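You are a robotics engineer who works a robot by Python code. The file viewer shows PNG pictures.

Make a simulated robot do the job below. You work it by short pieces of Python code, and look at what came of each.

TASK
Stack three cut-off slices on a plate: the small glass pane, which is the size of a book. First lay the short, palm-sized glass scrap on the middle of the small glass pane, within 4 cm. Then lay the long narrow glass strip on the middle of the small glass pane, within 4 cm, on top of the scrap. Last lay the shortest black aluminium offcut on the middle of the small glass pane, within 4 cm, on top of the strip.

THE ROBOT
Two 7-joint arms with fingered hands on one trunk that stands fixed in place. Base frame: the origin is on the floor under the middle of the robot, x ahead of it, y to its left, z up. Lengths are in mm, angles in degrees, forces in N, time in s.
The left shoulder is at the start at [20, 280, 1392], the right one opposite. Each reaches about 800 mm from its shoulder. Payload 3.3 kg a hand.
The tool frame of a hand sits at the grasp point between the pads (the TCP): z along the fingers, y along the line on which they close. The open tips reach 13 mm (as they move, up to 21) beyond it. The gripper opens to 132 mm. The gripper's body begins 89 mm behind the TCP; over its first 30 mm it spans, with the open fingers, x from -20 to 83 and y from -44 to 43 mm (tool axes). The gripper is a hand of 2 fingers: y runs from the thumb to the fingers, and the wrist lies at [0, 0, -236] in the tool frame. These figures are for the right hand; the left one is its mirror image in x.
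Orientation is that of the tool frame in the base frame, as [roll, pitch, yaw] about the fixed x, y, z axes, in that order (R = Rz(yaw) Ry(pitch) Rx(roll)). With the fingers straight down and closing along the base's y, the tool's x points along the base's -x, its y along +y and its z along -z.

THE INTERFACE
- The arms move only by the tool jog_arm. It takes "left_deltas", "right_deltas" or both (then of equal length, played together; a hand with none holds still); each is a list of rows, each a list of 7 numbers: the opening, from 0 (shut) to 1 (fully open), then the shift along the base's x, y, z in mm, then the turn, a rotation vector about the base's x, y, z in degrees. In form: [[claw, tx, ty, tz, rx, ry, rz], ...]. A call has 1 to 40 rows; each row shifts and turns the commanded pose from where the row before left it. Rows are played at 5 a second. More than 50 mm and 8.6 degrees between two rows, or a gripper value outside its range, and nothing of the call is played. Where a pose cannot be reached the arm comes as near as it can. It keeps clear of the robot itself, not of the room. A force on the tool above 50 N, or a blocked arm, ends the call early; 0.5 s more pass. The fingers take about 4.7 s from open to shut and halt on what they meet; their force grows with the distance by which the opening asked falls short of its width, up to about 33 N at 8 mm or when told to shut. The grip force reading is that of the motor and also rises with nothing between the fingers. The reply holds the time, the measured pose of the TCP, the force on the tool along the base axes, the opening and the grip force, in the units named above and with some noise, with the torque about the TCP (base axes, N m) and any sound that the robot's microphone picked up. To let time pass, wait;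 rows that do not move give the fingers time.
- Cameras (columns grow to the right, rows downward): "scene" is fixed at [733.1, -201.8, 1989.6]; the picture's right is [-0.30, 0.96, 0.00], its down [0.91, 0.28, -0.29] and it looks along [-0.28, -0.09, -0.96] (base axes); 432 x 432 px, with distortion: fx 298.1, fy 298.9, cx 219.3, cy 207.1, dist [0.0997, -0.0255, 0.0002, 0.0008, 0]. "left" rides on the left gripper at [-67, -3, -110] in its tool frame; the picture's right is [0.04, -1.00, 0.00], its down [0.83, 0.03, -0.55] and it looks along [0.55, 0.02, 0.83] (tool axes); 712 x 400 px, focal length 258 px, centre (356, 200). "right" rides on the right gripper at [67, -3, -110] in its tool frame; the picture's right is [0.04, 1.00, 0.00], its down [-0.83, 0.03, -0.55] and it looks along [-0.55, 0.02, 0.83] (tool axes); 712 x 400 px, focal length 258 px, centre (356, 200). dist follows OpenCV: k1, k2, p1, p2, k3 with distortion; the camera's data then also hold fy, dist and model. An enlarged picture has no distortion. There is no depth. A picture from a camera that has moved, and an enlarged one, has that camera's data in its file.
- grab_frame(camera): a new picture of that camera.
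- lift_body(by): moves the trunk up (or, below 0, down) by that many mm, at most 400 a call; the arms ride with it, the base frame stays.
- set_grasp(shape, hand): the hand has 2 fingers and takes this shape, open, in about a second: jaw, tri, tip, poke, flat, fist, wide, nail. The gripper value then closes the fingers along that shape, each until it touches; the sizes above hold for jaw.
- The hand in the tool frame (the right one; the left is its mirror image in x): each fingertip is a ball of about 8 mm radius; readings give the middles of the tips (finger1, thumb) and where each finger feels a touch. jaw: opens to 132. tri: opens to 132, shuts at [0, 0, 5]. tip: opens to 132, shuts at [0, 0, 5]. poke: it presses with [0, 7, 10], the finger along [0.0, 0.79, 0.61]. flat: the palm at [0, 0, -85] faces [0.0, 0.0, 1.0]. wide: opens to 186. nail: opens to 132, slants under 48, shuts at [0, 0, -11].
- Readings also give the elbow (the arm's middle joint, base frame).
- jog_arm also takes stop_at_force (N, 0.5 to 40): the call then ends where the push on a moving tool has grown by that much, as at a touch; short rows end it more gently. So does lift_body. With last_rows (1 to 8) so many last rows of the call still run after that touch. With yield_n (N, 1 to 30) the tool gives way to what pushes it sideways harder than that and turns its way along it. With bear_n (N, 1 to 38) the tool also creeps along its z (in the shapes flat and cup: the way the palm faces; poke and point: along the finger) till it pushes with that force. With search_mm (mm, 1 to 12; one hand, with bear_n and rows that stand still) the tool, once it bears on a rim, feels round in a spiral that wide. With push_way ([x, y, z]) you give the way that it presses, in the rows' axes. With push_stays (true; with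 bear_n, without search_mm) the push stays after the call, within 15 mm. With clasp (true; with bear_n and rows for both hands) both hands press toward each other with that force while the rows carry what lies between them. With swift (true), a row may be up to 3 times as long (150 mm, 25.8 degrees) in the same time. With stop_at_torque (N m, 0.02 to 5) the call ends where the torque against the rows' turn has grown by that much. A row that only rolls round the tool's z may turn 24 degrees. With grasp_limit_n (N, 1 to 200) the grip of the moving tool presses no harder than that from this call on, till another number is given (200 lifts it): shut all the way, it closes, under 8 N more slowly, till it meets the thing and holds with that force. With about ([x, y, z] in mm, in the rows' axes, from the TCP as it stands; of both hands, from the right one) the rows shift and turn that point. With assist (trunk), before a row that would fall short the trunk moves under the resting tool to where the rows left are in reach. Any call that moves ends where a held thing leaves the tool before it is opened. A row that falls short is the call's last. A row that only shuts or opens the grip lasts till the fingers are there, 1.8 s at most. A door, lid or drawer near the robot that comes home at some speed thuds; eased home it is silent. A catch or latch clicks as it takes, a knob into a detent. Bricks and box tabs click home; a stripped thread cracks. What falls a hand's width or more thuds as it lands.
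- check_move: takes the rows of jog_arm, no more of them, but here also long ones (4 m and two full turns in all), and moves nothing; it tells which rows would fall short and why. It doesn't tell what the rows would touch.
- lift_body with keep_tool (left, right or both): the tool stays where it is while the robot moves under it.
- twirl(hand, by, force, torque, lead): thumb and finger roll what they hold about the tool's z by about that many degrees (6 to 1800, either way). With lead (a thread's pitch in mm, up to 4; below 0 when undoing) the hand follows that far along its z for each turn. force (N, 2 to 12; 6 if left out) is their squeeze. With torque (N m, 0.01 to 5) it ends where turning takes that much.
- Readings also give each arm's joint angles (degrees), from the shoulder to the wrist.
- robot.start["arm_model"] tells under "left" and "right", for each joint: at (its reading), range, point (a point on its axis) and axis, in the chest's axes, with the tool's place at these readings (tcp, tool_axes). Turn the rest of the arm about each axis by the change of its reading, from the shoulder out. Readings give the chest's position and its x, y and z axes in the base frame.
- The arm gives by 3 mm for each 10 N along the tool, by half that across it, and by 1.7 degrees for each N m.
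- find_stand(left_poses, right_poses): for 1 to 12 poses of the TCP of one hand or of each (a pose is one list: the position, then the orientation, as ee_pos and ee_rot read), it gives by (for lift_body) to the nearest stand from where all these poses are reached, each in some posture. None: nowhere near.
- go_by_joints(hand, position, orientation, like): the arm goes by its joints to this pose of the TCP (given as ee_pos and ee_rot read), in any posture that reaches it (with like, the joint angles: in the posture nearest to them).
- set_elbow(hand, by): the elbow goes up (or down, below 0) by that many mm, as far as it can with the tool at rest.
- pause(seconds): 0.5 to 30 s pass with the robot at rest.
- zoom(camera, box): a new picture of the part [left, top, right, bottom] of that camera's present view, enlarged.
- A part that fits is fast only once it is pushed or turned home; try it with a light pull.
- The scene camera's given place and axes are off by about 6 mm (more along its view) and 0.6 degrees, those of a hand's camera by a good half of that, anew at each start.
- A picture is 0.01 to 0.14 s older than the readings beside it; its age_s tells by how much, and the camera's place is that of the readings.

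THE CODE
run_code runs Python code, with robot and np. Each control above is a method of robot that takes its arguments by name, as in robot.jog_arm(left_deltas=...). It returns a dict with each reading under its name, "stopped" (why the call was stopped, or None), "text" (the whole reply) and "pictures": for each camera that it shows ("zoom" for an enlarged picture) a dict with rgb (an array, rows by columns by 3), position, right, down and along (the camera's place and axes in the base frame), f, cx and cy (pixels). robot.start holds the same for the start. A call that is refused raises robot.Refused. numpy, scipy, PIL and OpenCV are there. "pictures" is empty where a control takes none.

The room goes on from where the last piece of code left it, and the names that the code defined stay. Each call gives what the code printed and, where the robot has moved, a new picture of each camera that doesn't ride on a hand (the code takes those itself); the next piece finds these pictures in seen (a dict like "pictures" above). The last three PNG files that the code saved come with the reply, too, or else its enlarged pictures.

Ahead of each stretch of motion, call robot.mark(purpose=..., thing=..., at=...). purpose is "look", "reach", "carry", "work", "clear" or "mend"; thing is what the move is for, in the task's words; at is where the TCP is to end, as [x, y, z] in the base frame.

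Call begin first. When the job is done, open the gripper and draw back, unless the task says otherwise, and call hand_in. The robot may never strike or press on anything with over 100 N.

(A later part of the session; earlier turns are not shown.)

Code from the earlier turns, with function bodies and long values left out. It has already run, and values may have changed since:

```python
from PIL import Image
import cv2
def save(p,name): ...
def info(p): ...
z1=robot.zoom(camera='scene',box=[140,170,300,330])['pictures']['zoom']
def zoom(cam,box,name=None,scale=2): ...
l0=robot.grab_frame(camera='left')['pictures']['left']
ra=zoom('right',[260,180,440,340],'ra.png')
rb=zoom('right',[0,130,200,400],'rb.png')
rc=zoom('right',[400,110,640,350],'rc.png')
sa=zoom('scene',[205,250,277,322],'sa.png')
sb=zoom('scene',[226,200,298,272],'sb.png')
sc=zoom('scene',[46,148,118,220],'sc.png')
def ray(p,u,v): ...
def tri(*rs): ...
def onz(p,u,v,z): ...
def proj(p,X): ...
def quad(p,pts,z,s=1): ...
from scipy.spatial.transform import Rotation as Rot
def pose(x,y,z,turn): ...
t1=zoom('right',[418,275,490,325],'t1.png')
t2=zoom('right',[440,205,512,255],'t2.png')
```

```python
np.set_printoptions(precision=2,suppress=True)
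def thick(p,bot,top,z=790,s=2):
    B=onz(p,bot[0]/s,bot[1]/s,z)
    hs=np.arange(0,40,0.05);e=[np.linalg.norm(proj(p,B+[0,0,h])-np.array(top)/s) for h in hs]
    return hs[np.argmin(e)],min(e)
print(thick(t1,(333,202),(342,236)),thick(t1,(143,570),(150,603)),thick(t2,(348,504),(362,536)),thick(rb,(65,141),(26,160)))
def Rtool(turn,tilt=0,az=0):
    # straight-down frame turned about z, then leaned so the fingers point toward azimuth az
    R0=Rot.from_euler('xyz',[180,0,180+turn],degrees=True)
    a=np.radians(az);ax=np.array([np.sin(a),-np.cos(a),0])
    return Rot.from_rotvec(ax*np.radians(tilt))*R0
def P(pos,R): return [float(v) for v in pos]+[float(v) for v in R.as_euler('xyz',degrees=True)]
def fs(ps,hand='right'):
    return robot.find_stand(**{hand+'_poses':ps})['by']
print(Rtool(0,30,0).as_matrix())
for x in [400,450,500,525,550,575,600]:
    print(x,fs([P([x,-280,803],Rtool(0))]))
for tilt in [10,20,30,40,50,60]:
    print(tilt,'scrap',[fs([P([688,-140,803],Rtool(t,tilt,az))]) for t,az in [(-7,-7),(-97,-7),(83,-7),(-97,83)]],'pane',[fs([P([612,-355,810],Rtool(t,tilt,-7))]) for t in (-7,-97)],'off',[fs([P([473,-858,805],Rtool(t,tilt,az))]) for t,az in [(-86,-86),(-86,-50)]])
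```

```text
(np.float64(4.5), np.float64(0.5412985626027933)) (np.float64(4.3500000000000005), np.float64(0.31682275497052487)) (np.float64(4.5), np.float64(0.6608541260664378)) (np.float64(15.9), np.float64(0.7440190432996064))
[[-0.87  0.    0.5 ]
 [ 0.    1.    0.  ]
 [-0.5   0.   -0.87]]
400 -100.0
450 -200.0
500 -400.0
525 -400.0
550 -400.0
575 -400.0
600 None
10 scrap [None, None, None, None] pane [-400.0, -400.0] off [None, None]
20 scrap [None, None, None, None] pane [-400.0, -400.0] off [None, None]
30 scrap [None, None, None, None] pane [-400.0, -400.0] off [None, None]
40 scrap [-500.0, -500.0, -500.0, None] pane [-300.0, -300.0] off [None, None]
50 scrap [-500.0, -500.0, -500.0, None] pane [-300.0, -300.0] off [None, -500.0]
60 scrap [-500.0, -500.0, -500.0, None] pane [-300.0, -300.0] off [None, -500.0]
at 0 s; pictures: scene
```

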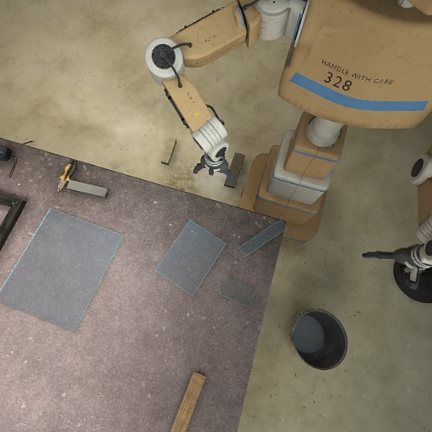

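```python
S=dict(robot.start)
def upd(r):
    for k,v in r.items():
        if k!='pictures': S[k]=v
    return r
def cur(): return np.array(S['right_ee_pos'],float),Rot.from_euler('xyz',S['right_ee_rot'],degrees=True)
def show(r):
    print('stopped:',r.get('stopped'))
    for l in r['text'].split('\n'):
        if not l.startswith('left'): print('  ',l)
from scipy.spatial.transform import Slerp
from scipy.ndimage import gaussian_filter1d
def path(wps,g0,step=38,astep=6.5,start=None,smooth=0.07,nmin=2):
    # wps: list of (pos,R,grip); rounded corners, eased ends
    p0,R0=start or cur()
    Ps=np.array([p0]+[np.array(w[0],float) for w in wps]);Rs=Rot.concatenate([R0]+[w[1] for w in wps]);G=[g0]+[w[2] for w in wps]
    c=np.array([max(np.linalg.norm(Ps[i+1]-Ps[i])/step,np.degrees((Rs[i+1]*Rs[i].inv()).magnitude())/astep,1e-3) for i in range(len(wps))])
    T=np.r_[0,np.cumsum(c)];n=max(nmin,int(np.ceil(T[-1]))+2);T/=T[-1]
    w=np.ones(n)
    if n>=5: w[0]=w[-1]=0.33;w[1]=w[-2]=0.7
    elif n>=3: w[0]=w[-1]=0.55
    s=np.clip(np.r_[0,np.cumsum(w)]/w.sum(),0,1)
    u=np.linspace(0,1,401);D=np.array([np.interp(u,T,Ps[:,k]) for k in range(3)]).T
    if len(wps)>1 and smooth:
        E=np.vstack([2*D[0]-D[:0:-1],D,2*D[-1]-D[-2::-1]]);D=gaussian_filter1d(E,400*smooth,axis=0)[400:801]
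    Q=np.array([np.interp(s,u,D[:,k]) for k in range(3)]).T;RR=Slerp(T,Rs)(s);g=np.interp(s,T,G)
    return [[float(np.clip(g[i+1],0,1))]+[float(v) for v in Q[i+1]-Q[i]]+[float(v) for v in (RR[i+1]*RR[i].inv()).as_rotvec(degrees=True)] for i in range(n)]
def jog(rows,**k):
    r=upd(robot.jog_arm(right_deltas=rows,**k));show(r);return r
AM=robot.start['arm_model']['right']
def fk(q):
    R=np.eye(3);t=np.zeros(3);pts=[]
    for i in range(7):
        p=np.array(AM['point'][i]);a=np.array(AM['axis'][i]);pts.append(R@p+t)
        Ri=Rot.from_rotvec(a/np.linalg.norm(a)*np.radians(q[i]-AM['at'][i])).as_matrix()
        t=R@(p-Ri@p)+t;R=R@Ri
    return R@np.array(AM['tcp'])+t,R@np.array(AM['tool_axes']).T,np.array(pts)
from scipy.optimize import least_squares
lo,hi=np.array(AM['range']).T
CA=np.array(robot.start['chest axes']).T
def ik(pos,R,q0,cz):
    C=np.array([5.3,-0.5,cz])
    def f(q):
        p,M,_=fk(q)
        return np.r_[CA@p+C-pos,5*(Rot.from_matrix(CA@M)*R.inv()).as_rotvec(degrees=True),0.03*(q-q0)]
    r=least_squares(f,np.clip(q0,lo+.1,hi-.1),bounds=(lo,hi))
    return r.x,np.linalg.norm(r.fun[:6]),CA@fk(r.x)[2][3]+C
Rs_=Rtool(-7.2,40,-7.2)
mid=np.array([585,-180,900.])
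rows=path([(mid,Rs_,1)],1)
print(len(rows),robot.check_move(right_deltas=rows)['text'])
q=np.array(S['right_joint angles']);p,R=cur()
for r in rows:
    p=p+r[1:4];R=Rot.from_rotvec(r[4:],degrees=True)*R;q,e,el=ik(p,R,q,1391.6)
print(q,e,el)
for cz in range(1342,990,-50):
    q,e,el=ik(p,R,q,cz);print(cz,q,round(e,2),el)
print(ik(np.array([683,-140,804.]),Rs_,q,992))
```

```text
11 every row is in reach
right fingertips at the last pose, as now bent (base frame): [[598.0, -106.0, 897.0], [579.0, -253.0, 897.0]]
[  64.95    5.78 -112.86   46.13  -27.09  -32.18   43.51] 0.005141242023912006 [ 280.4  -282.81 1258.41]
1342 [  71.48   11.16 -109.13   59.85  -35.9   -37.37   48.04] 0.01 [ 293.11 -309.58 1241.38]
1292 [  77.     14.46 -104.86   68.74  -45.66  -39.6    52.85] 0.01 [ 300.05 -325.69 1220.51]
1242 [  82.25   16.32 -100.73   74.65  -55.57  -39.51   57.93] 0.01 [ 304.26 -334.57 1198.58]
1192 [ 87.59  17.13 -97.07  78.35 -64.64 -37.45  62.54] 0.01 [ 306.5  -338.37 1177.02]
1142 [ 93.07  17.23 -93.86  80.14 -72.26 -33.97  65.8 ] 0.0 [ 306.55 -338.76 1156.  ]
1092 [ 98.62  16.79 -90.97  79.97 -78.35 -29.66  67.19] 0.0 [ 304.19 -336.49 1135.11]
1042 [104.22  15.78 -88.45  77.63 -83.12 -25.04  66.55] 0.0 [ 299.33 -331.42 1114.05]
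992 [112.26  14.09 -91.14  73.93 -84.   -17.19  65.36] 0.01 [ 288.43 -322.92 1101.67]
(array([ 92.67,  -9.18, -66.67,  13.48, -55.37, -36.74,  10.1 ]), np.float64(0.320570114137613), array([ 302.86, -207.34, 1016.95]))
at 0 s; pictures: scene
```

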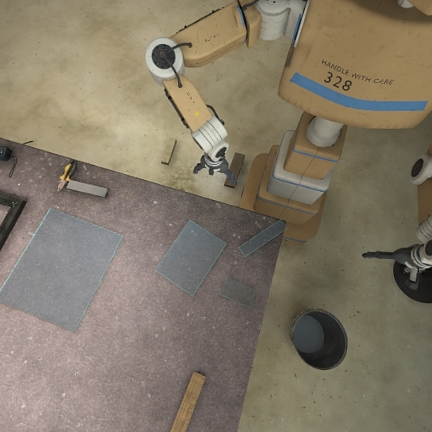

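```python
mid=np.array([585,-165,900.])
rows=path([(mid,Rs_,1)],1)
c=robot.check_move(right_deltas=rows)['text'];print(c)
assert 'every row' in c
robot.mark(purpose='reach',thing='short, palm-sized glass scrap',at=[683,-140,804])
jog(rows)
r=upd(robot.lift_body(by=-400,keep_tool='right'));print(r['text'])
h1=robot.grab_frame(camera='right')['pictures']['right'];save(h1,'h1.png');print(info(h1))
```

```text
every row is in reach
right fingertips at the last pose, as now bent (base frame): [[598.0, -91.0, 897.0], [579.0, -238.0, 897.0]]
stopped: None
   t: 3.3
   right_ee_pos: [584.5, -164.1, 901.5]
   right_ee_rot: [179.9, 39.9, 172.5]
   right_ft_force: [-0.1, 0.3, 0.2]
   right_wrist_torque: [-0.01, -0.01, -0.01]
   right_finger_gap: 131.8
   right_gripper_force: 0.0
   right_shape: jaw
   right_fingertips: [[0.2, 73.8, 4.3], [0.1, -73.5, 4.8]]
   right_joint angles: [64.5, 4.6, -110.0, 46.8, -28.6, -34.9, 42.9]
   right_elbow: [278.0, -277.6, 1257.0]
   right joints allow a turn about the tool's z of: [230.0, -250.0]
   trunk travel left (down, up): [-673.0, 88.0]
   chest position: [6.6, 0.2, 1392.0]
   chest axes: [[1.0, 0.0, -0.0053], [0.0, 1.0, -0.0003], [0.0053, 0.0003, 1.0]]
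t: 9.9
left_ee_pos: [435.6, 280.3, 565.7]
left_ee_rot: [179.9, -4.9, -179.9]
left_ft_force: [-1.0, -1.1, 0.2]
left_wrist_torque: [0.01, 0.05, 0.02]
left_finger_gap: 131.8
left_gripper_force: 0.0
left_shape: jaw
left_fingertips: [[0.3, 73.7, 4.9], [-0.2, -75.6, 4.5]]
left_joint angles: [31.2, 1.2, -2.7, 86.9, 5.1, -115.5, 87.3]
left_elbow: [190.1, 287.1, 734.0]
right_ee_pos: [584.5, -164.9, 901.0]
right_ee_rot: [179.9, 39.8, 172.5]
right_ft_force: [1.2, 0.6, -0.4]
right_wrist_torque: [0.0, 0.02, -0.04]
right_finger_gap: 131.8
right_gripper_force: 0.2
right_shape: jaw
right_fingertips: [[0.2, 73.8, 4.3], [0.1, -73.5, 4.8]]
right_joint angles: [125.2, 13.4, -96.0, 83.7, -84.5, -12.2, 76.6]
right_elbow: [302.3, -318.2, 1122.9]
trunk travel left (down, up): [-273.0, 488.0]
chest position: [32.1, -0.1, 991.3]
chest axes: [[0.9914, 0.0, -0.1309], [0.0, 1.0, -0.0002], [0.1309, 0.0002, 0.9914]]
the left hand was carried 18.0 mm aside
{'position': array([ 462.5, -151.5,  943.7]), 'right': array([ 0.1 ,  0.99, -0.02]), 'down': array([ 0.29, -0.01,  0.96]), 'along': array([ 0.95, -0.1 , -0.29]), 'f': 257.8, 'cx': 356.0, 'cy': 200.0, 'age_s': 0.085, 'rgb': (400, 712, 3)}
at 10 s; pictures: scene, h1.png
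```

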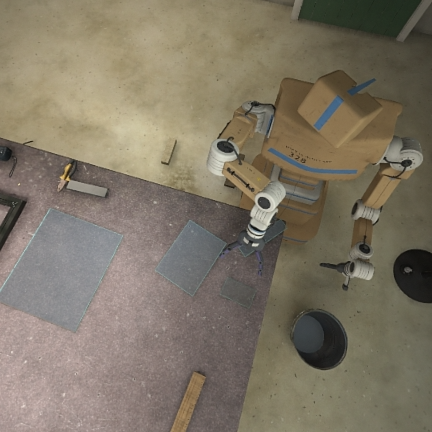

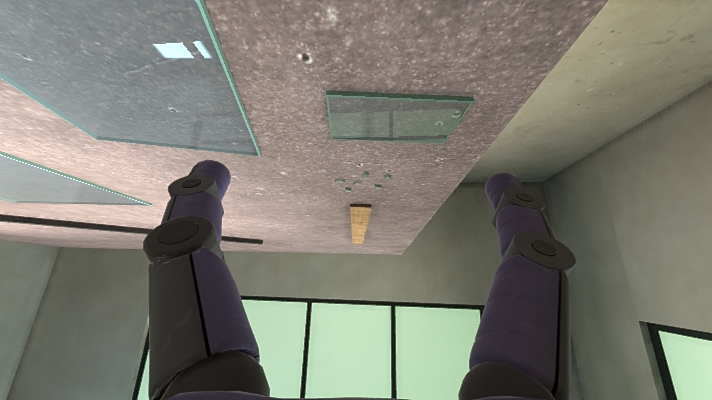

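```python
h2=zoom('right',[300,60,500,170],'h2.png');print(info(h2))
h3=zoom('right',[160,110,550,250],None)
def tips():
    p,R=cur();return np.array([p+R.apply(t) for t in S['right_fingertips']])
def overlay(p,name,pts=(),balls=(),s=2):
    im=cv2.resize(np.asarray(p['rgb']).astype(np.uint8),None,fx=s,fy=s,interpolation=cv2.INTER_CUBIC)
    for X in pts:
        u=proj(p,X)*s;cv2.drawMarker(im,(int(u[0]),int(u[1])),(255,0,0),cv2.MARKER_CROSS,12,1)
    for X in balls:
        d=X-p['position'];d/=np.linalg.norm(d);a=np.cross(d,[0.3,0.2,1]);a/=np.linalg.norm(a);b=np.cross(d,a)
        for t in np.linspace(0,6.28,40):
            u=proj(p,X+8*(a*np.cos(t)+b*np.sin(t)))*s;cv2.circle(im,(int(u[0]),int(u[1])),1,(255,255,0),-1)
    Image.fromarray(im).save(name)
overlay(h3,'h3.png',balls=tips())
s4=zoom('scene',[205,235,281,311]);overlay(s4,'s4.png',balls=tips());print(tips())
```

```text
{'position': array([ 462.5, -151.5,  943.7]), 'right': array([ 0.1 ,  0.99, -0.02]), 'down': array([ 0.29, -0.01,  0.96]), 'along': array([ 0.95, -0.1 , -0.29]), 'f': 917.7, 'cx': 199.4, 'cy': 502.6, 'age_s': 0.085, 'rgb': (400, 712, 3)}
[[ 596.63  -92.05  897.67]
 [ 577.96 -238.16  897.15]]
at 10 s; pictures: h2.png, h3.png, s4.png
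```

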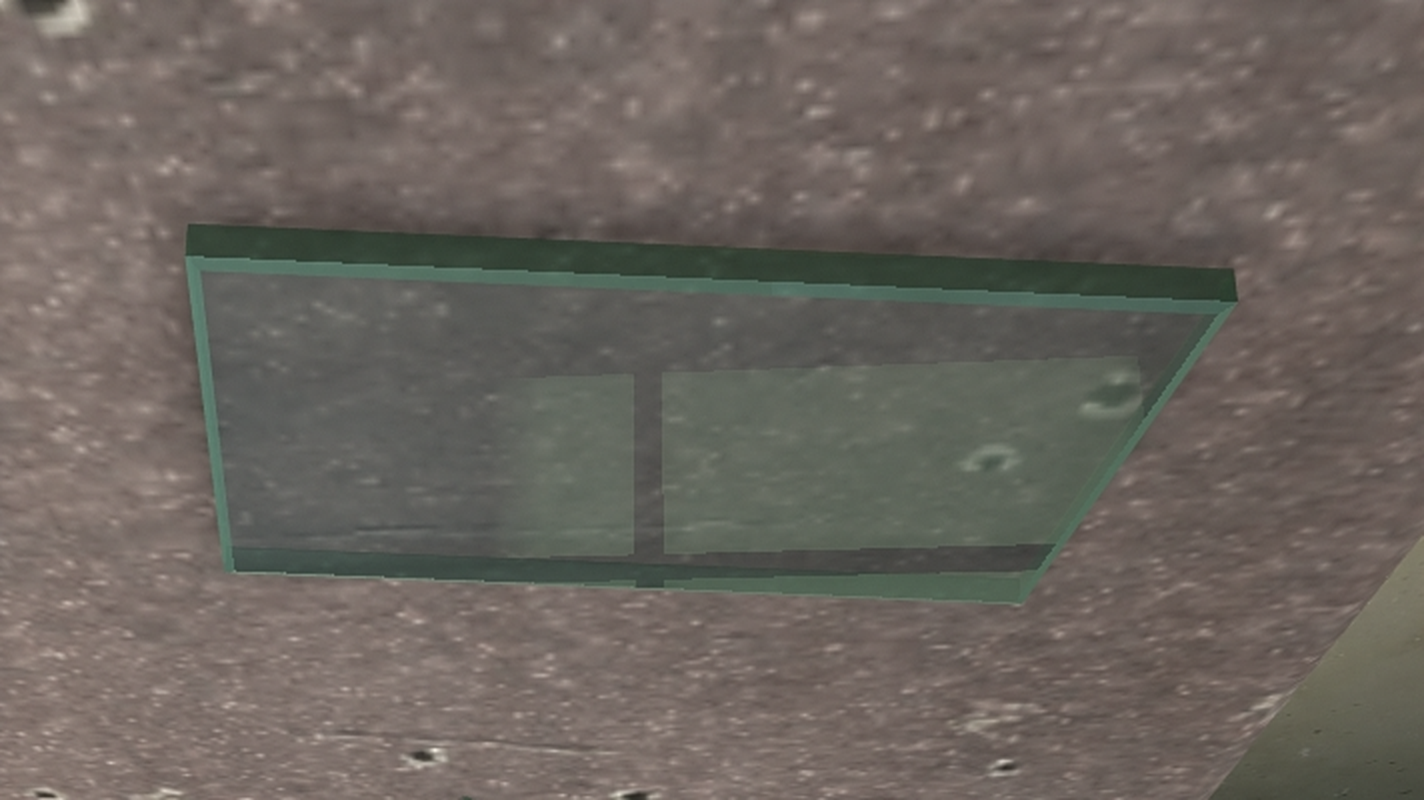

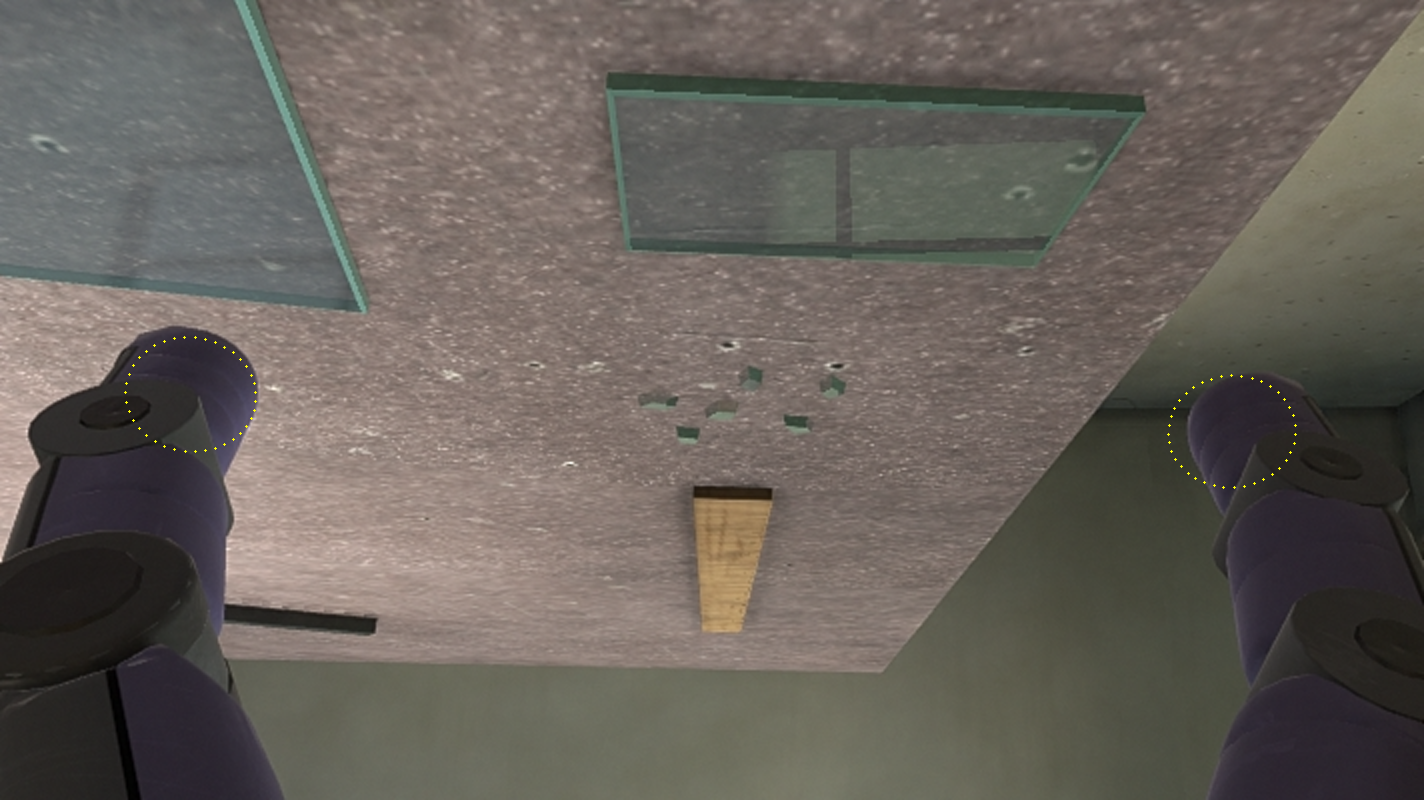

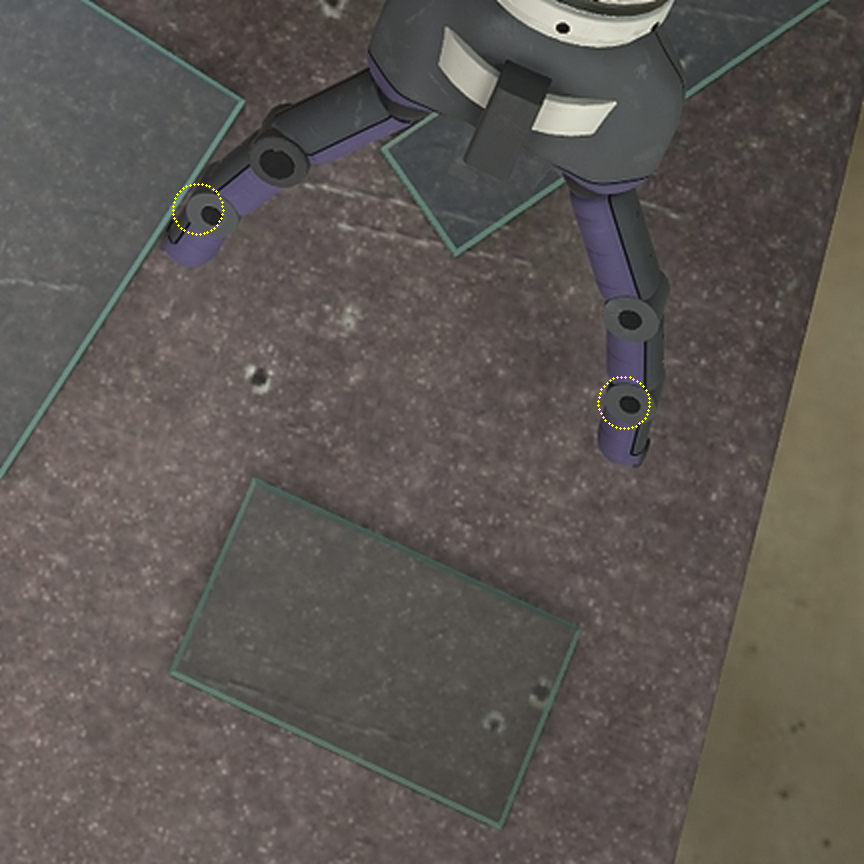

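```python
def corr(p,c):
    M=np.array([p['right'],p['down'],p['along']]).T
    U,_,Vt=np.linalg.svd(M);M=U@Vt
    M2=M@Rot.from_rotvec(c[3:],degrees=True).as_matrix()
    q=dict(p);q['position']=np.array(p['position'])+M@c[:3];q['right'],q['down'],q['along']=M2.T;return q
def rect(x,y,a,L,W,z):
    a=np.radians(a);u=np.array([np.cos(a),np.sin(a),0]);v=np.array([np.sin(a),-np.cos(a),0]);c=np.array([x,y,z])
    return np.array([c-u*L/2-v*W/2,c+u*L/2-v*W/2,c+u*L/2+v*W/2,c-u*L/2+v*W/2])
OB=[]
def ob(cam,p,obj,pts,s=2,sig=1):
    for i,uv in enumerate(pts):
        if uv is not None: OB.append((cam,p,obj,i,np.array(uv)/s,sig))
ob('s',sa,'scrap',[(268,327),(612,488),(529,697),(180,533)])
ob('s',sb,'strip',[(151,573),(658,230),(739,336),(230,686)])
ob('s',z1,'pane',[(135,137),(233,202),(143,341),(41,272)],1)
ob('h',ra,'pane',[(483,126),(1067,280),(798,710),(349,623)],2,2)
ob('h',t1,'scrap',[(342,236),None,(1099,704),(150,603)],2,5)
ob('h',t2,'strip',[(362,536),None,None,(643,767)],2,5)
ob('h',rc,'strip',[None,(1058,93),(1106,167),None],2,2)
ob('h',h2,'scrap',[(186,257),(1238,301),(1022,604),(226,572)],2,3)
T1=tips()
ob('h',h3,T1,[(1250,430),(188,388)],2,3)
ob('s',s4,T1,[(623,440),(192,240)],2,1.5)
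X0={'scrap':[680,-140,82.8,120,70],'strip':[450,-101,141,210,45],'pane':[605,-355,73.6,180,240]}
def solve():
    names=list(X0)
    def f(x):
        cs,ch,z=x[:6],x[6:12],x[12];r=list(cs/[6,6,10,.6,.6,.6])+list(ch/[3,3,4,.35,.35,.35])
        for cam,p,obj,i,uv,sig in OB:
            X=rect(*x[13+5*names.index(obj):18+5*names.index(obj)],z)[i] if isinstance(obj,str) else obj[i]
            r+=list((proj(corr(p,cs if cam=='s' else ch),X)-uv)/sig)
        return np.array(r)
    r=least_squares(f,np.r_[np.zeros(12),795,np.concatenate([X0[n] for n in names])]);x=r.x
    sd=np.sqrt(np.diag(np.linalg.inv(r.jac.T@r.jac)))
    print('scene',x[:6],'hand',x[6:12],'ztop',x[12],sd[12],'rms',np.sqrt((r.fun**2).mean()),'max',abs(r.fun).max())
    G={n:x[13+5*i:18+5*i] for i,n in enumerate(names)}
    for i,n in enumerate(names): print(n,G[n],sd[13+5*i:18+5*i])
    return x[:6],x[6:12],x[12],G
cs,ch,zt,G=solve()
print(thick(corr(h2,ch),(188,224),(186,257),zt-5),thick(corr(h2,ch),(1234,269),(1238,301),zt-5))
for tilt in (25,30,35,40):
    R=Rtool(G['scrap'][2]-90,tilt,G['scrap'][2]-90)
    tgt=np.array([*G['scrap'][:2],zt+3])-R.apply([0,0,7])
    print(tilt,tgt,robot.check_move(right_deltas=path([(tgt+[-8,0,25],R,1),(tgt,R,1)],1))['text'])
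```

```text
scene [ 1.31 -2.69  9.29  0.33  0.05  0.06] hand [-1.03  0.1   2.43 -0.14 -0.   -0.27] ztop 804.57099500398 1.0709193508348394 rms 0.3880630487734553 max 1.3096301736792952
scrap [ 676.8  -143.06   82.77  119.02   69.  ] [0.92 0.58 0.25 0.65 0.58]
strip [ 447.82 -104.45  141.05  208.92   44.45] [0.81 0.93 0.24 0.85 0.61]
pane [ 602.37 -354.49   74.13  175.95  235.21] [1.03 0.9  0.24 1.09 1.31]
(np.float64(4.45), np.float64(0.21893339292604222)) (np.float64(4.3500000000000005), np.float64(0.14004530659888398))
25 [ 673.87 -142.69  813.92] right hand would fall short: row 4, 5 (row 4: the arm can't take that pose from this posture; short by 7.0 mm and 1.0 degrees; another posture of the arm reaches the last pose; with assist the robot looks for a place from which the rows are in reach)
right fingertips at the last pose, as now bent (base frame): [[686.0, -69.0, 809.0], [667.0, -216.0, 809.0]]
30 [ 673.33 -142.62  813.63] every row is in reach
right fingertips at the last pose, as now bent (base frame): [[685.0, -69.0, 809.0], [667.0, -216.0, 809.0]]
35 [ 672.82 -142.55  813.31] every row is in reach
right fingertips at the last pose, as now bent (base frame): [[685.0, -69.0, 809.0], [667.0, -216.0, 809.0]]
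40 [ 672.34 -142.49  812.93] every row is in reach
right fingertips at the last pose, as now bent (base frame): [[685.0, -69.0, 809.0], [667.0, -216.0, 809.0]]
at 10 s; pictures: scene
```

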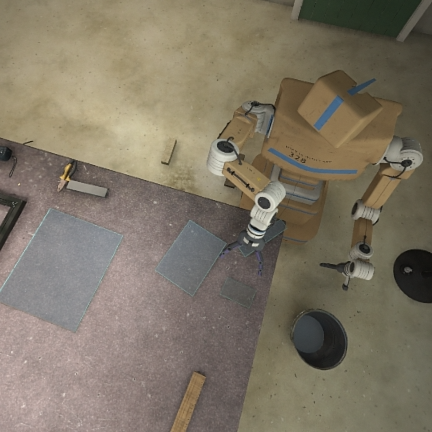

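```python
a=G['scrap'][2]-90
Rs_=Rtool(a,33,a)
gs=np.array([*G['scrap'][:2],808])-Rs_.apply([0,0.3,7])
robot.mark(purpose='reach',thing='short, palm-sized glass scrap',at=[float(v) for v in gs])
jog(path([(gs+[-12,0,38],Rs_,1),(gs+[0,0,11],Rs_,1)],1,step=28))
h4=zoom('right',[160,70,550,290]);overlay(corr(h4,ch),'h4.png',balls=tips(),pts=rect(*G['scrap'],zt))
s5=zoom('scene',[202,250,274,322]);overlay(corr(s5,cs),'s5.png',balls=tips(),pts=rect(*G['scrap'],zt));print(tips())
```

```text
stopped: None
   t: 11.8
   right_ee_pos: [674.4, -142.6, 825.2]
   right_ee_rot: [-179.9, 33.3, 172.9]
   right_ft_force: [1.1, 0.0, 0.1]
   right_wrist_torque: [0.02, -0.03, -0.02]
   right_finger_gap: 131.8
   right_gripper_force: 0.1
   right_shape: jaw
   right_fingertips: [[0.2, 73.8, 4.3], [0.1, -73.5, 4.8]]
   right_joint angles: [114.6, -9.4, -118.4, 30.1, -65.8, 10.1, 52.0]
   right_elbow: [319.5, -207.6, 1061.9]
   right joints allow a turn about the tool's z of: [130.0, -250.0]
   trunk travel left (down, up): [-273.0, 488.0]
   chest position: [32.3, 0.4, 991.8]
   chest axes: [[0.9914, -0.0001, -0.1308], [0.0, 1.0, -0.0007], [0.1308, 0.0007, 0.9914]]
[[ 685.77  -69.65  821.39]
 [ 667.78 -215.85  821.24]]
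at 12 s; pictures: scene, h4.png, s5.png
```

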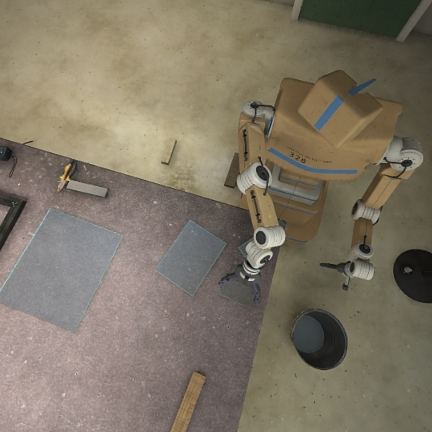

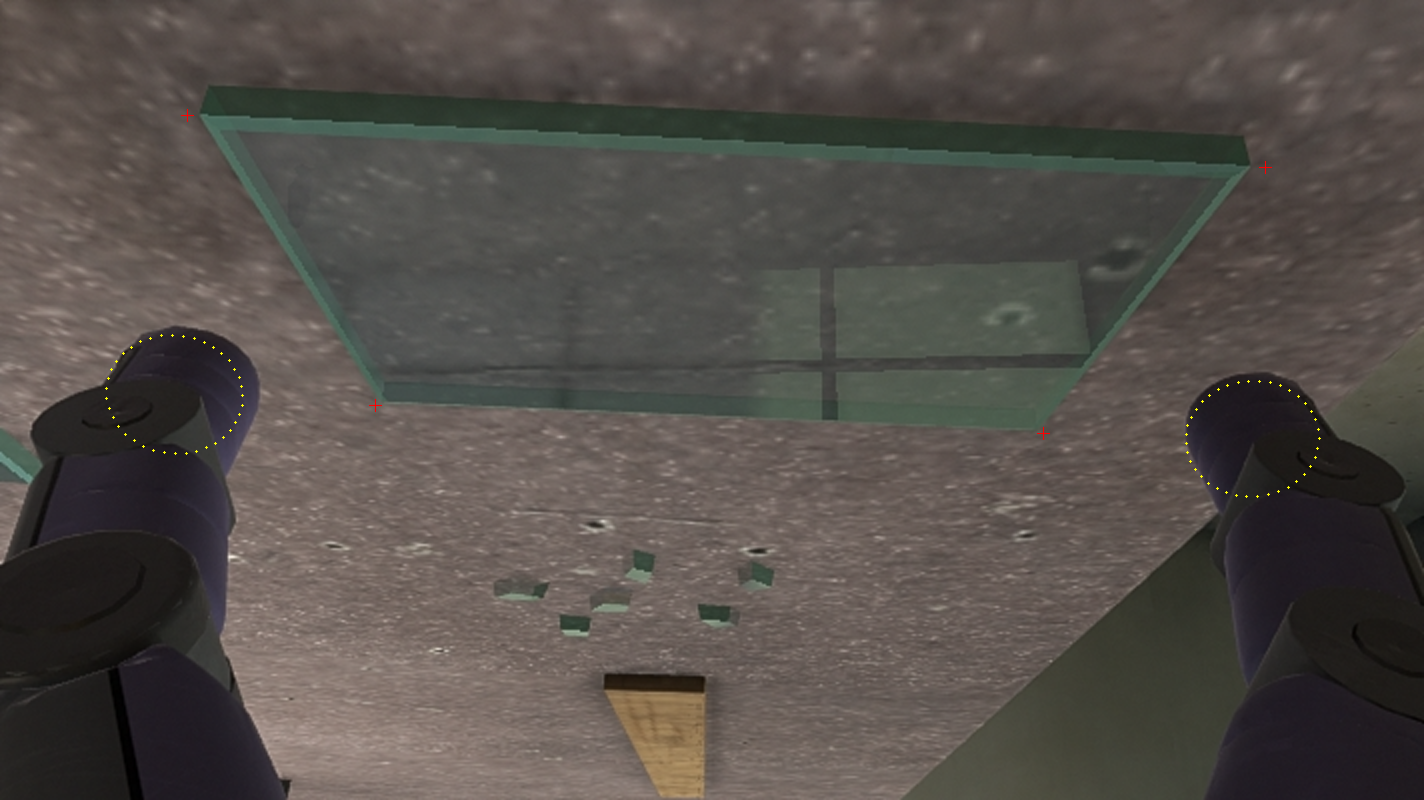

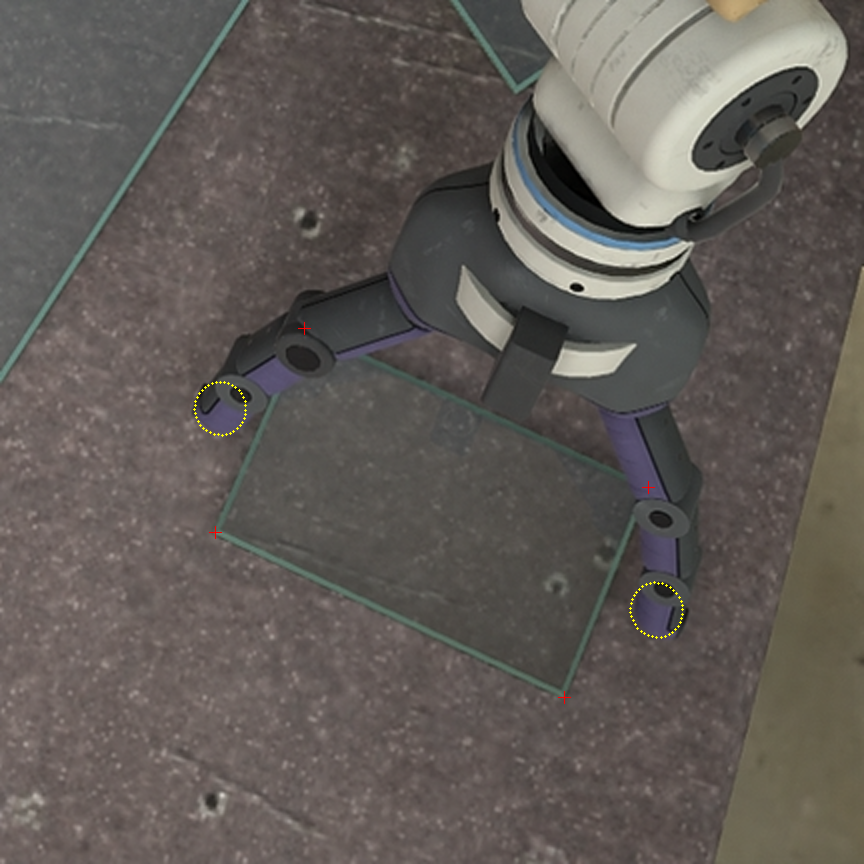

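```python
ob('h',h4,'scrap',[(200,114),(1250,165),(1039,430),(380,402)],2,3)
ob('s',s5,tips(),[(657,609),(222,409)],2,1.5)
cs,ch,zt,G=solve()
gs=np.array([*G['scrap'][:2],zt+3.6])-Rs_.apply([0,0.5,7]);print(gs)
p,R=cur();d=gs-p
rows=[[1,d[0]/2,d[1]/2,-3.5,0,0,0]]*2+[[1,0,0,-2,0,0,0]]*2+[[1,0,0,-1,0,0,0]]*10
jog(rows,stop_at_force=3);print(tips())
h5=zoom('right',[160,70,550,290]);overlay(corr(h5,ch),'h5.png',balls=tips(),pts=rect(*G['scrap'],zt))
```

```text
scene [ 1.54 -3.62  7.66  0.29  0.03  0.12] hand [-0.7   0.3   1.63 -0.02 -0.13 -0.3 ] ztop 803.4962611299734 0.7998162544247021 rms 0.4309243795358376 max 1.1920917826457185
scrap [ 677.27 -143.19   82.73  119.14   69.03] [0.56 0.45 0.23 0.57 0.53]
strip [ 447.74 -104.26  141.    209.42   44.54] [0.69 0.77 0.23 0.75 0.61]
pane [ 602.57 -355.1    74.09  176.48  235.67] [0.86 0.76 0.23 1.04 1.23]
[ 673.43 -143.21  812.97]
stopped: stopped in row 10 (right hand): the force on the tool changed by as much as was asked; the commanded pose now lies on the row's line, as far along as the tool got
   t: 14.3
   right_ee_pos: [672.3, -142.9, 811.9]
   right_ee_rot: [-179.8, 33.4, 172.8]
   right_ft_force: [-0.4, -0.5, 1.9]
   right_wrist_torque: [0.01, -0.01, 0.0]
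   right_finger_gap: 131.9
   right_gripper_force: 0.0
   right_shape: jaw
   right_fingertips: [[0.2, 73.8, 4.3], [-0.1, -75.5, 5.2]]
   right_touch: [[5.1, 78.0, 11.0], [4.5, -79.1, 11.2]]
   right_joint angles: [113.5, -7.4, -116.4, 34.2, -65.2, 6.5, 53.5]
   right_elbow: [323.4, -219.2, 1058.1]
   right joints allow a turn about the tool's z of: [150.0, -250.0]
   trunk travel left (down, up): [-274.0, 487.0]
   chest position: [32.2, 0.3, 991.7]
   chest axes: [[0.9914, -0.0001, -0.1307], [0.0, 1.0, -0.0006], [0.1307, 0.0006, 0.9914]]
   stopped in row 10 (right hand): the force on the tool changed by as much as was asked; the commanded pose now lies on the row's line, as far along as the tool got
[[ 683.87  -69.99  807.99]
 [ 665.61 -218.17  807.83]]
at 14 s; pictures: scene, h5.png
```

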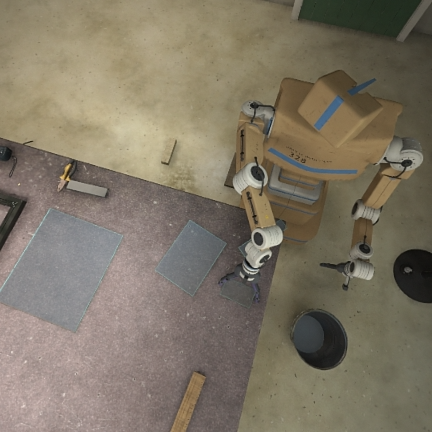

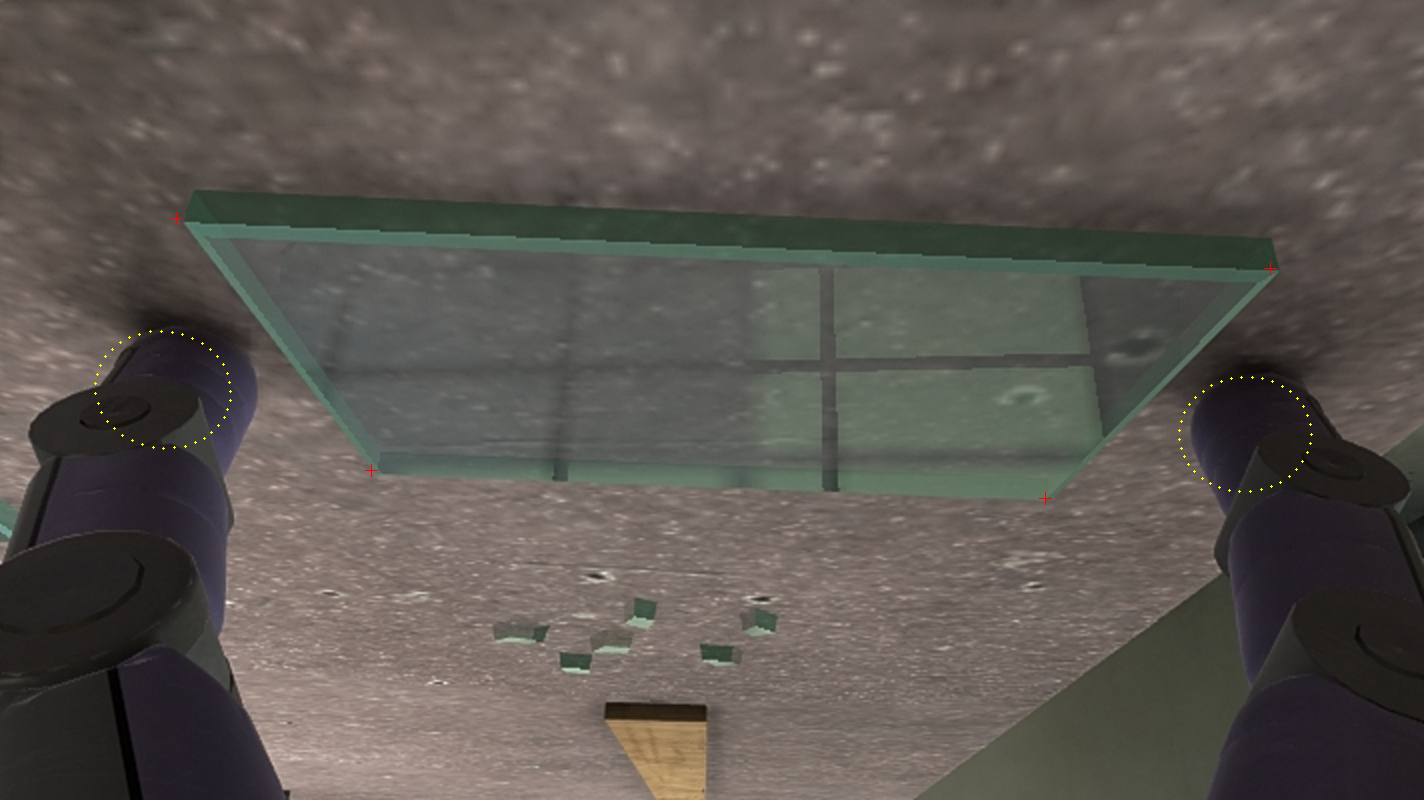

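```python
jog([[0.0,0,0,0,0,0,0]]*4,grasp_limit_n=8,bear_n=3,push_way=[0,0,-1]);print(tips())
h6=zoom('right',[160,70,550,290]);overlay(corr(h6,ch),'h6.png',balls=tips(),pts=rect(*G['scrap'],zt))
```

```text
stopped: None
   t: 16.2
   right_ee_pos: [674.3, -141.6, 813.1]
   right_ee_rot: [-179.8, 33.4, 172.8]
   right_ft_force: [-0.6, 0.7, 5.0]
   right_mean force: [-0.44, 0.17, 4.29]
   right_wrist_torque: [0.03, -0.03, -0.01]
   right_finger_gap: 110.4
   right_gripper_force: 5.1
   right_shape: jaw
   right_fingertips: [[0.5, 62.4, 4.8], [0.1, -65.3, 4.7]]
   right_touch: [[2.9, 59.2, 9.3], [3.4, -61.1, 8.8]]
   right_joint angles: [113.6, -7.6, -116.4, 33.8, -65.2, 6.7, 53.3]
   right_elbow: [322.2, -218.0, 1060.6]
   right joints allow a turn about the tool's z of: [150.0, -250.0]
   trunk travel left (down, up): [-274.0, 487.0]
   chest position: [31.9, 0.4, 991.8]
   chest axes: [[0.9915, -0.0001, -0.1304], [0.0, 1.0, -0.0007], [0.1304, 0.0007, 0.9915]]
[[ 684.44  -80.    808.64]
 [ 668.47 -206.7   809.31]]
at 16 s; pictures: scene, h6.png
```

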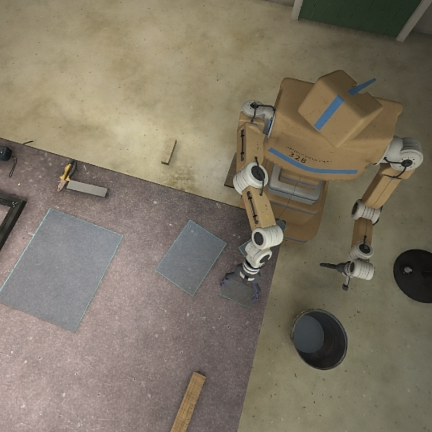

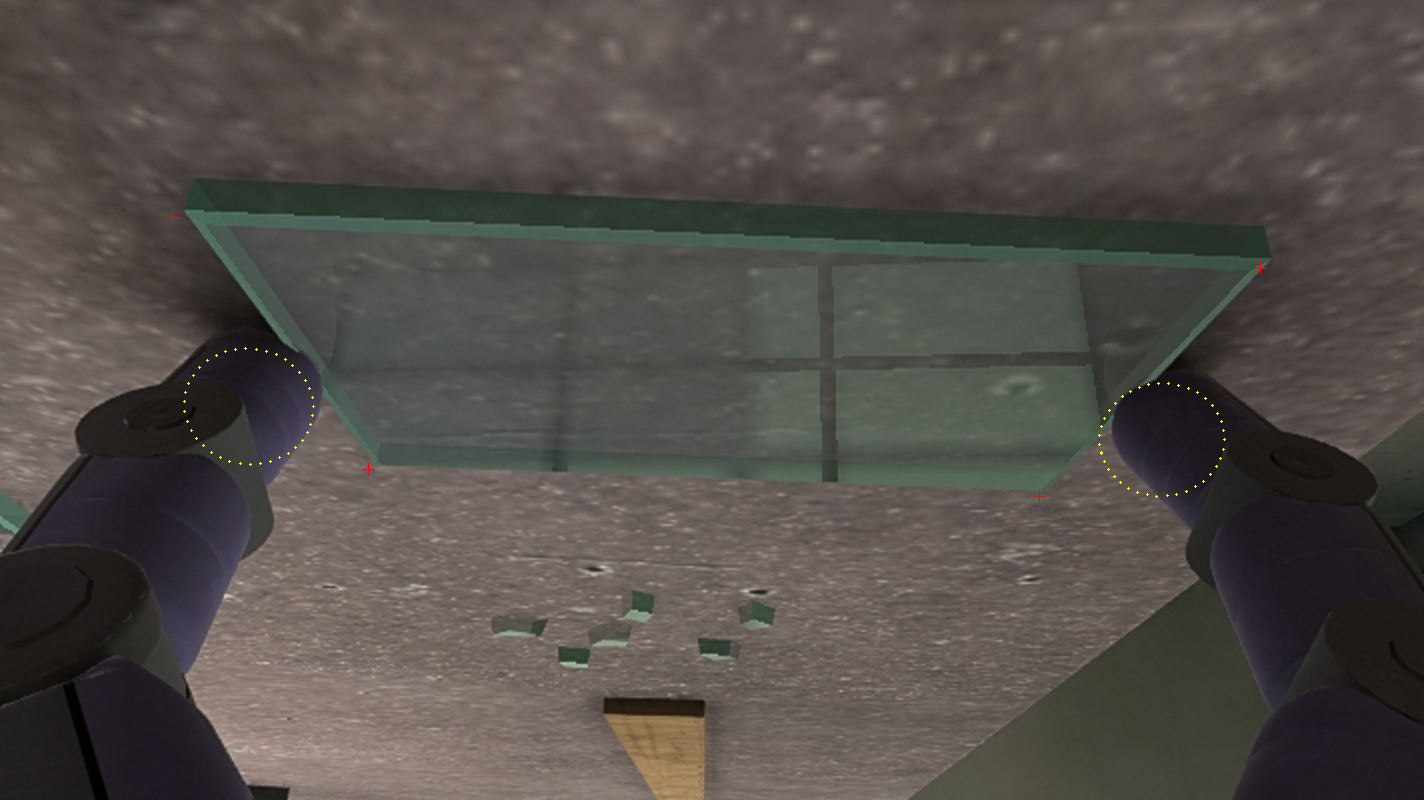

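```python
a1=zoom('right',[180,140,290,202],'a1.png')
a2=zoom('right',[430,150,540,212],'a2.png')
s5=zoom('scene',[210,262,266,318]);overlay(corr(s5,cs),'s5.png',pts=tips())
```

```text
at 16 s; pictures: a1.png, a2.png, s5.png
```

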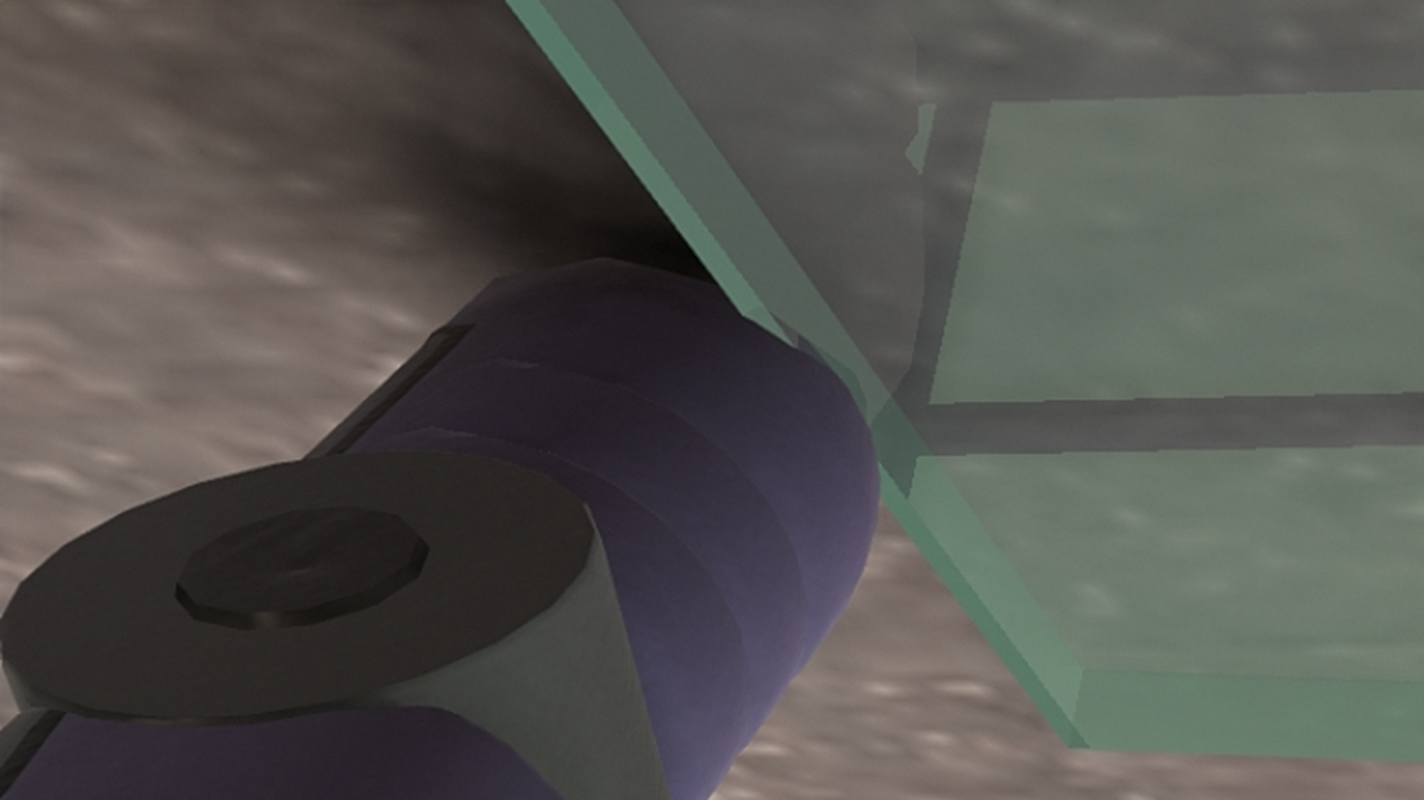

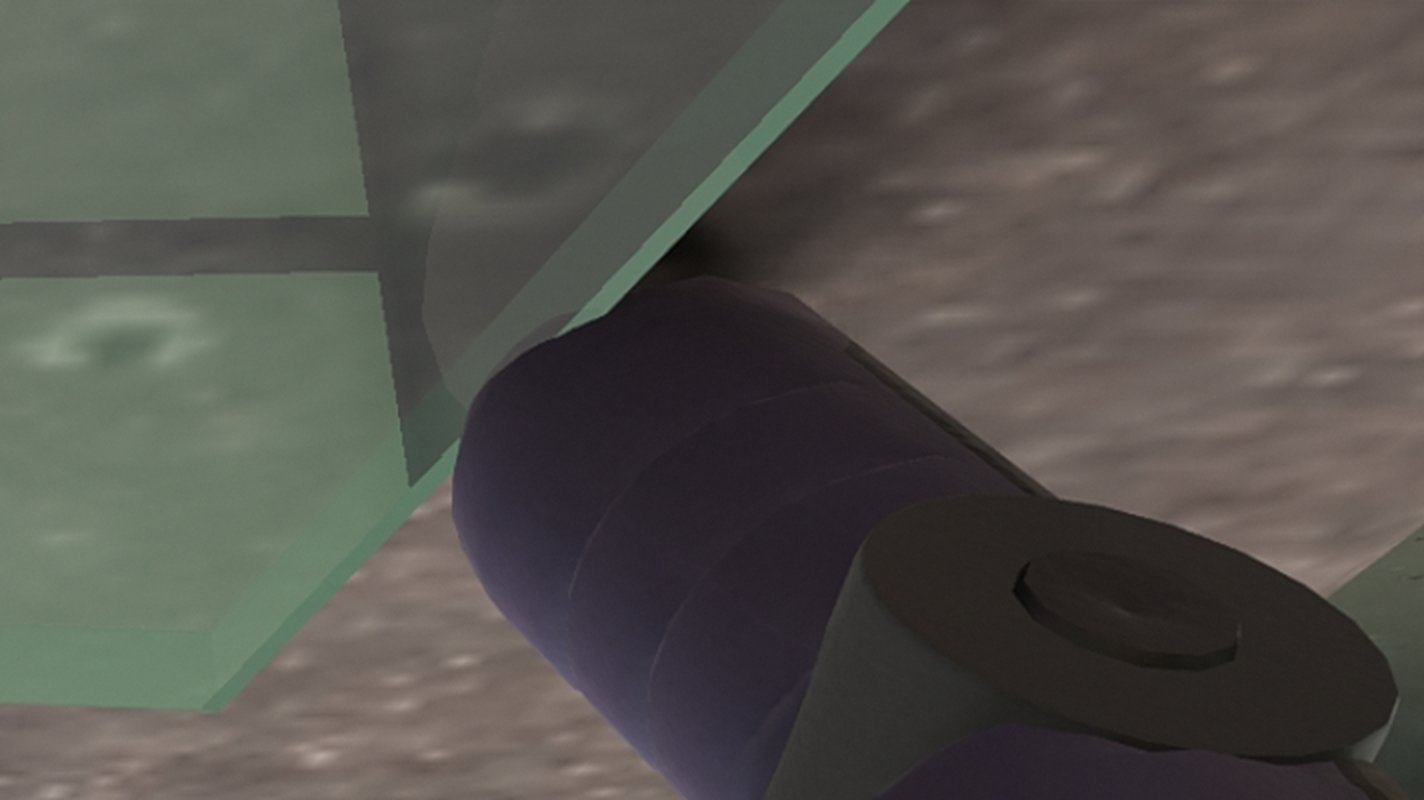

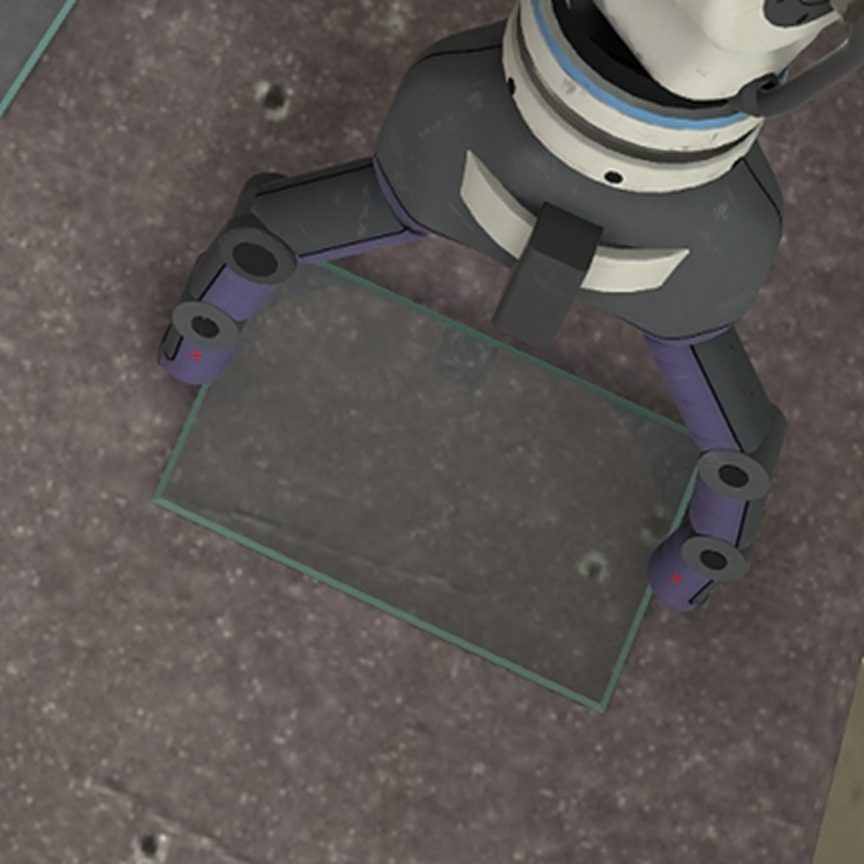

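```python
PC=np.array(G['pane'][:2])
robot.mark(purpose='carry',thing='short, palm-sized glass scrap',at=[float(PC[0]-3),float(PC[1]),817.])
jog([[0,0,0,2,0,0,0],[0,0,0,3,0,0,0],[0,0,0,3,0,0,0]]);print(tips())
h6=zoom('right',[160,70,550,290]);overlay(corr(h6,ch),'h6.png',pts=rect(*G['scrap'],zt))
```

```text
stopped: None
   t: 18.0
   right_ee_pos: [672.5, -142.4, 819.6]
   right_ee_rot: [-179.9, 33.3, 172.7]
   right_ft_force: [0.1, 0.2, -2.0]
   right_wrist_torque: [-0.01, 0.02, -0.01]
   right_finger_gap: 95.7
   right_gripper_force: 7.6
   right_shape: jaw
   right_fingertips: [[0.4, 51.3, 6.4], [0.3, -58.2, 5.7]]
   right_touch: [[4.3, 54.9, 14.5], [5.5, -64.6, 13.4]]
   right_joint angles: [114.3, -7.8, -116.3, 33.3, -65.9, 7.3, 52.8]
   right_elbow: [323.2, -215.6, 1063.1]
   right joints allow a turn about the tool's z of: [150.0, -250.0]
   trunk travel left (down, up): [-274.0, 487.0]
   chest position: [32.4, 0.2, 991.7]
   chest axes: [[0.9914, -0.0001, -0.1309], [0.0, 1.0, -0.0005], [0.1309, 0.0005, 0.9914]]
[[ 682.22  -91.94  813.96]
 [ 667.9  -200.5   814.76]]
at 18 s; pictures: scene, h6.png
```

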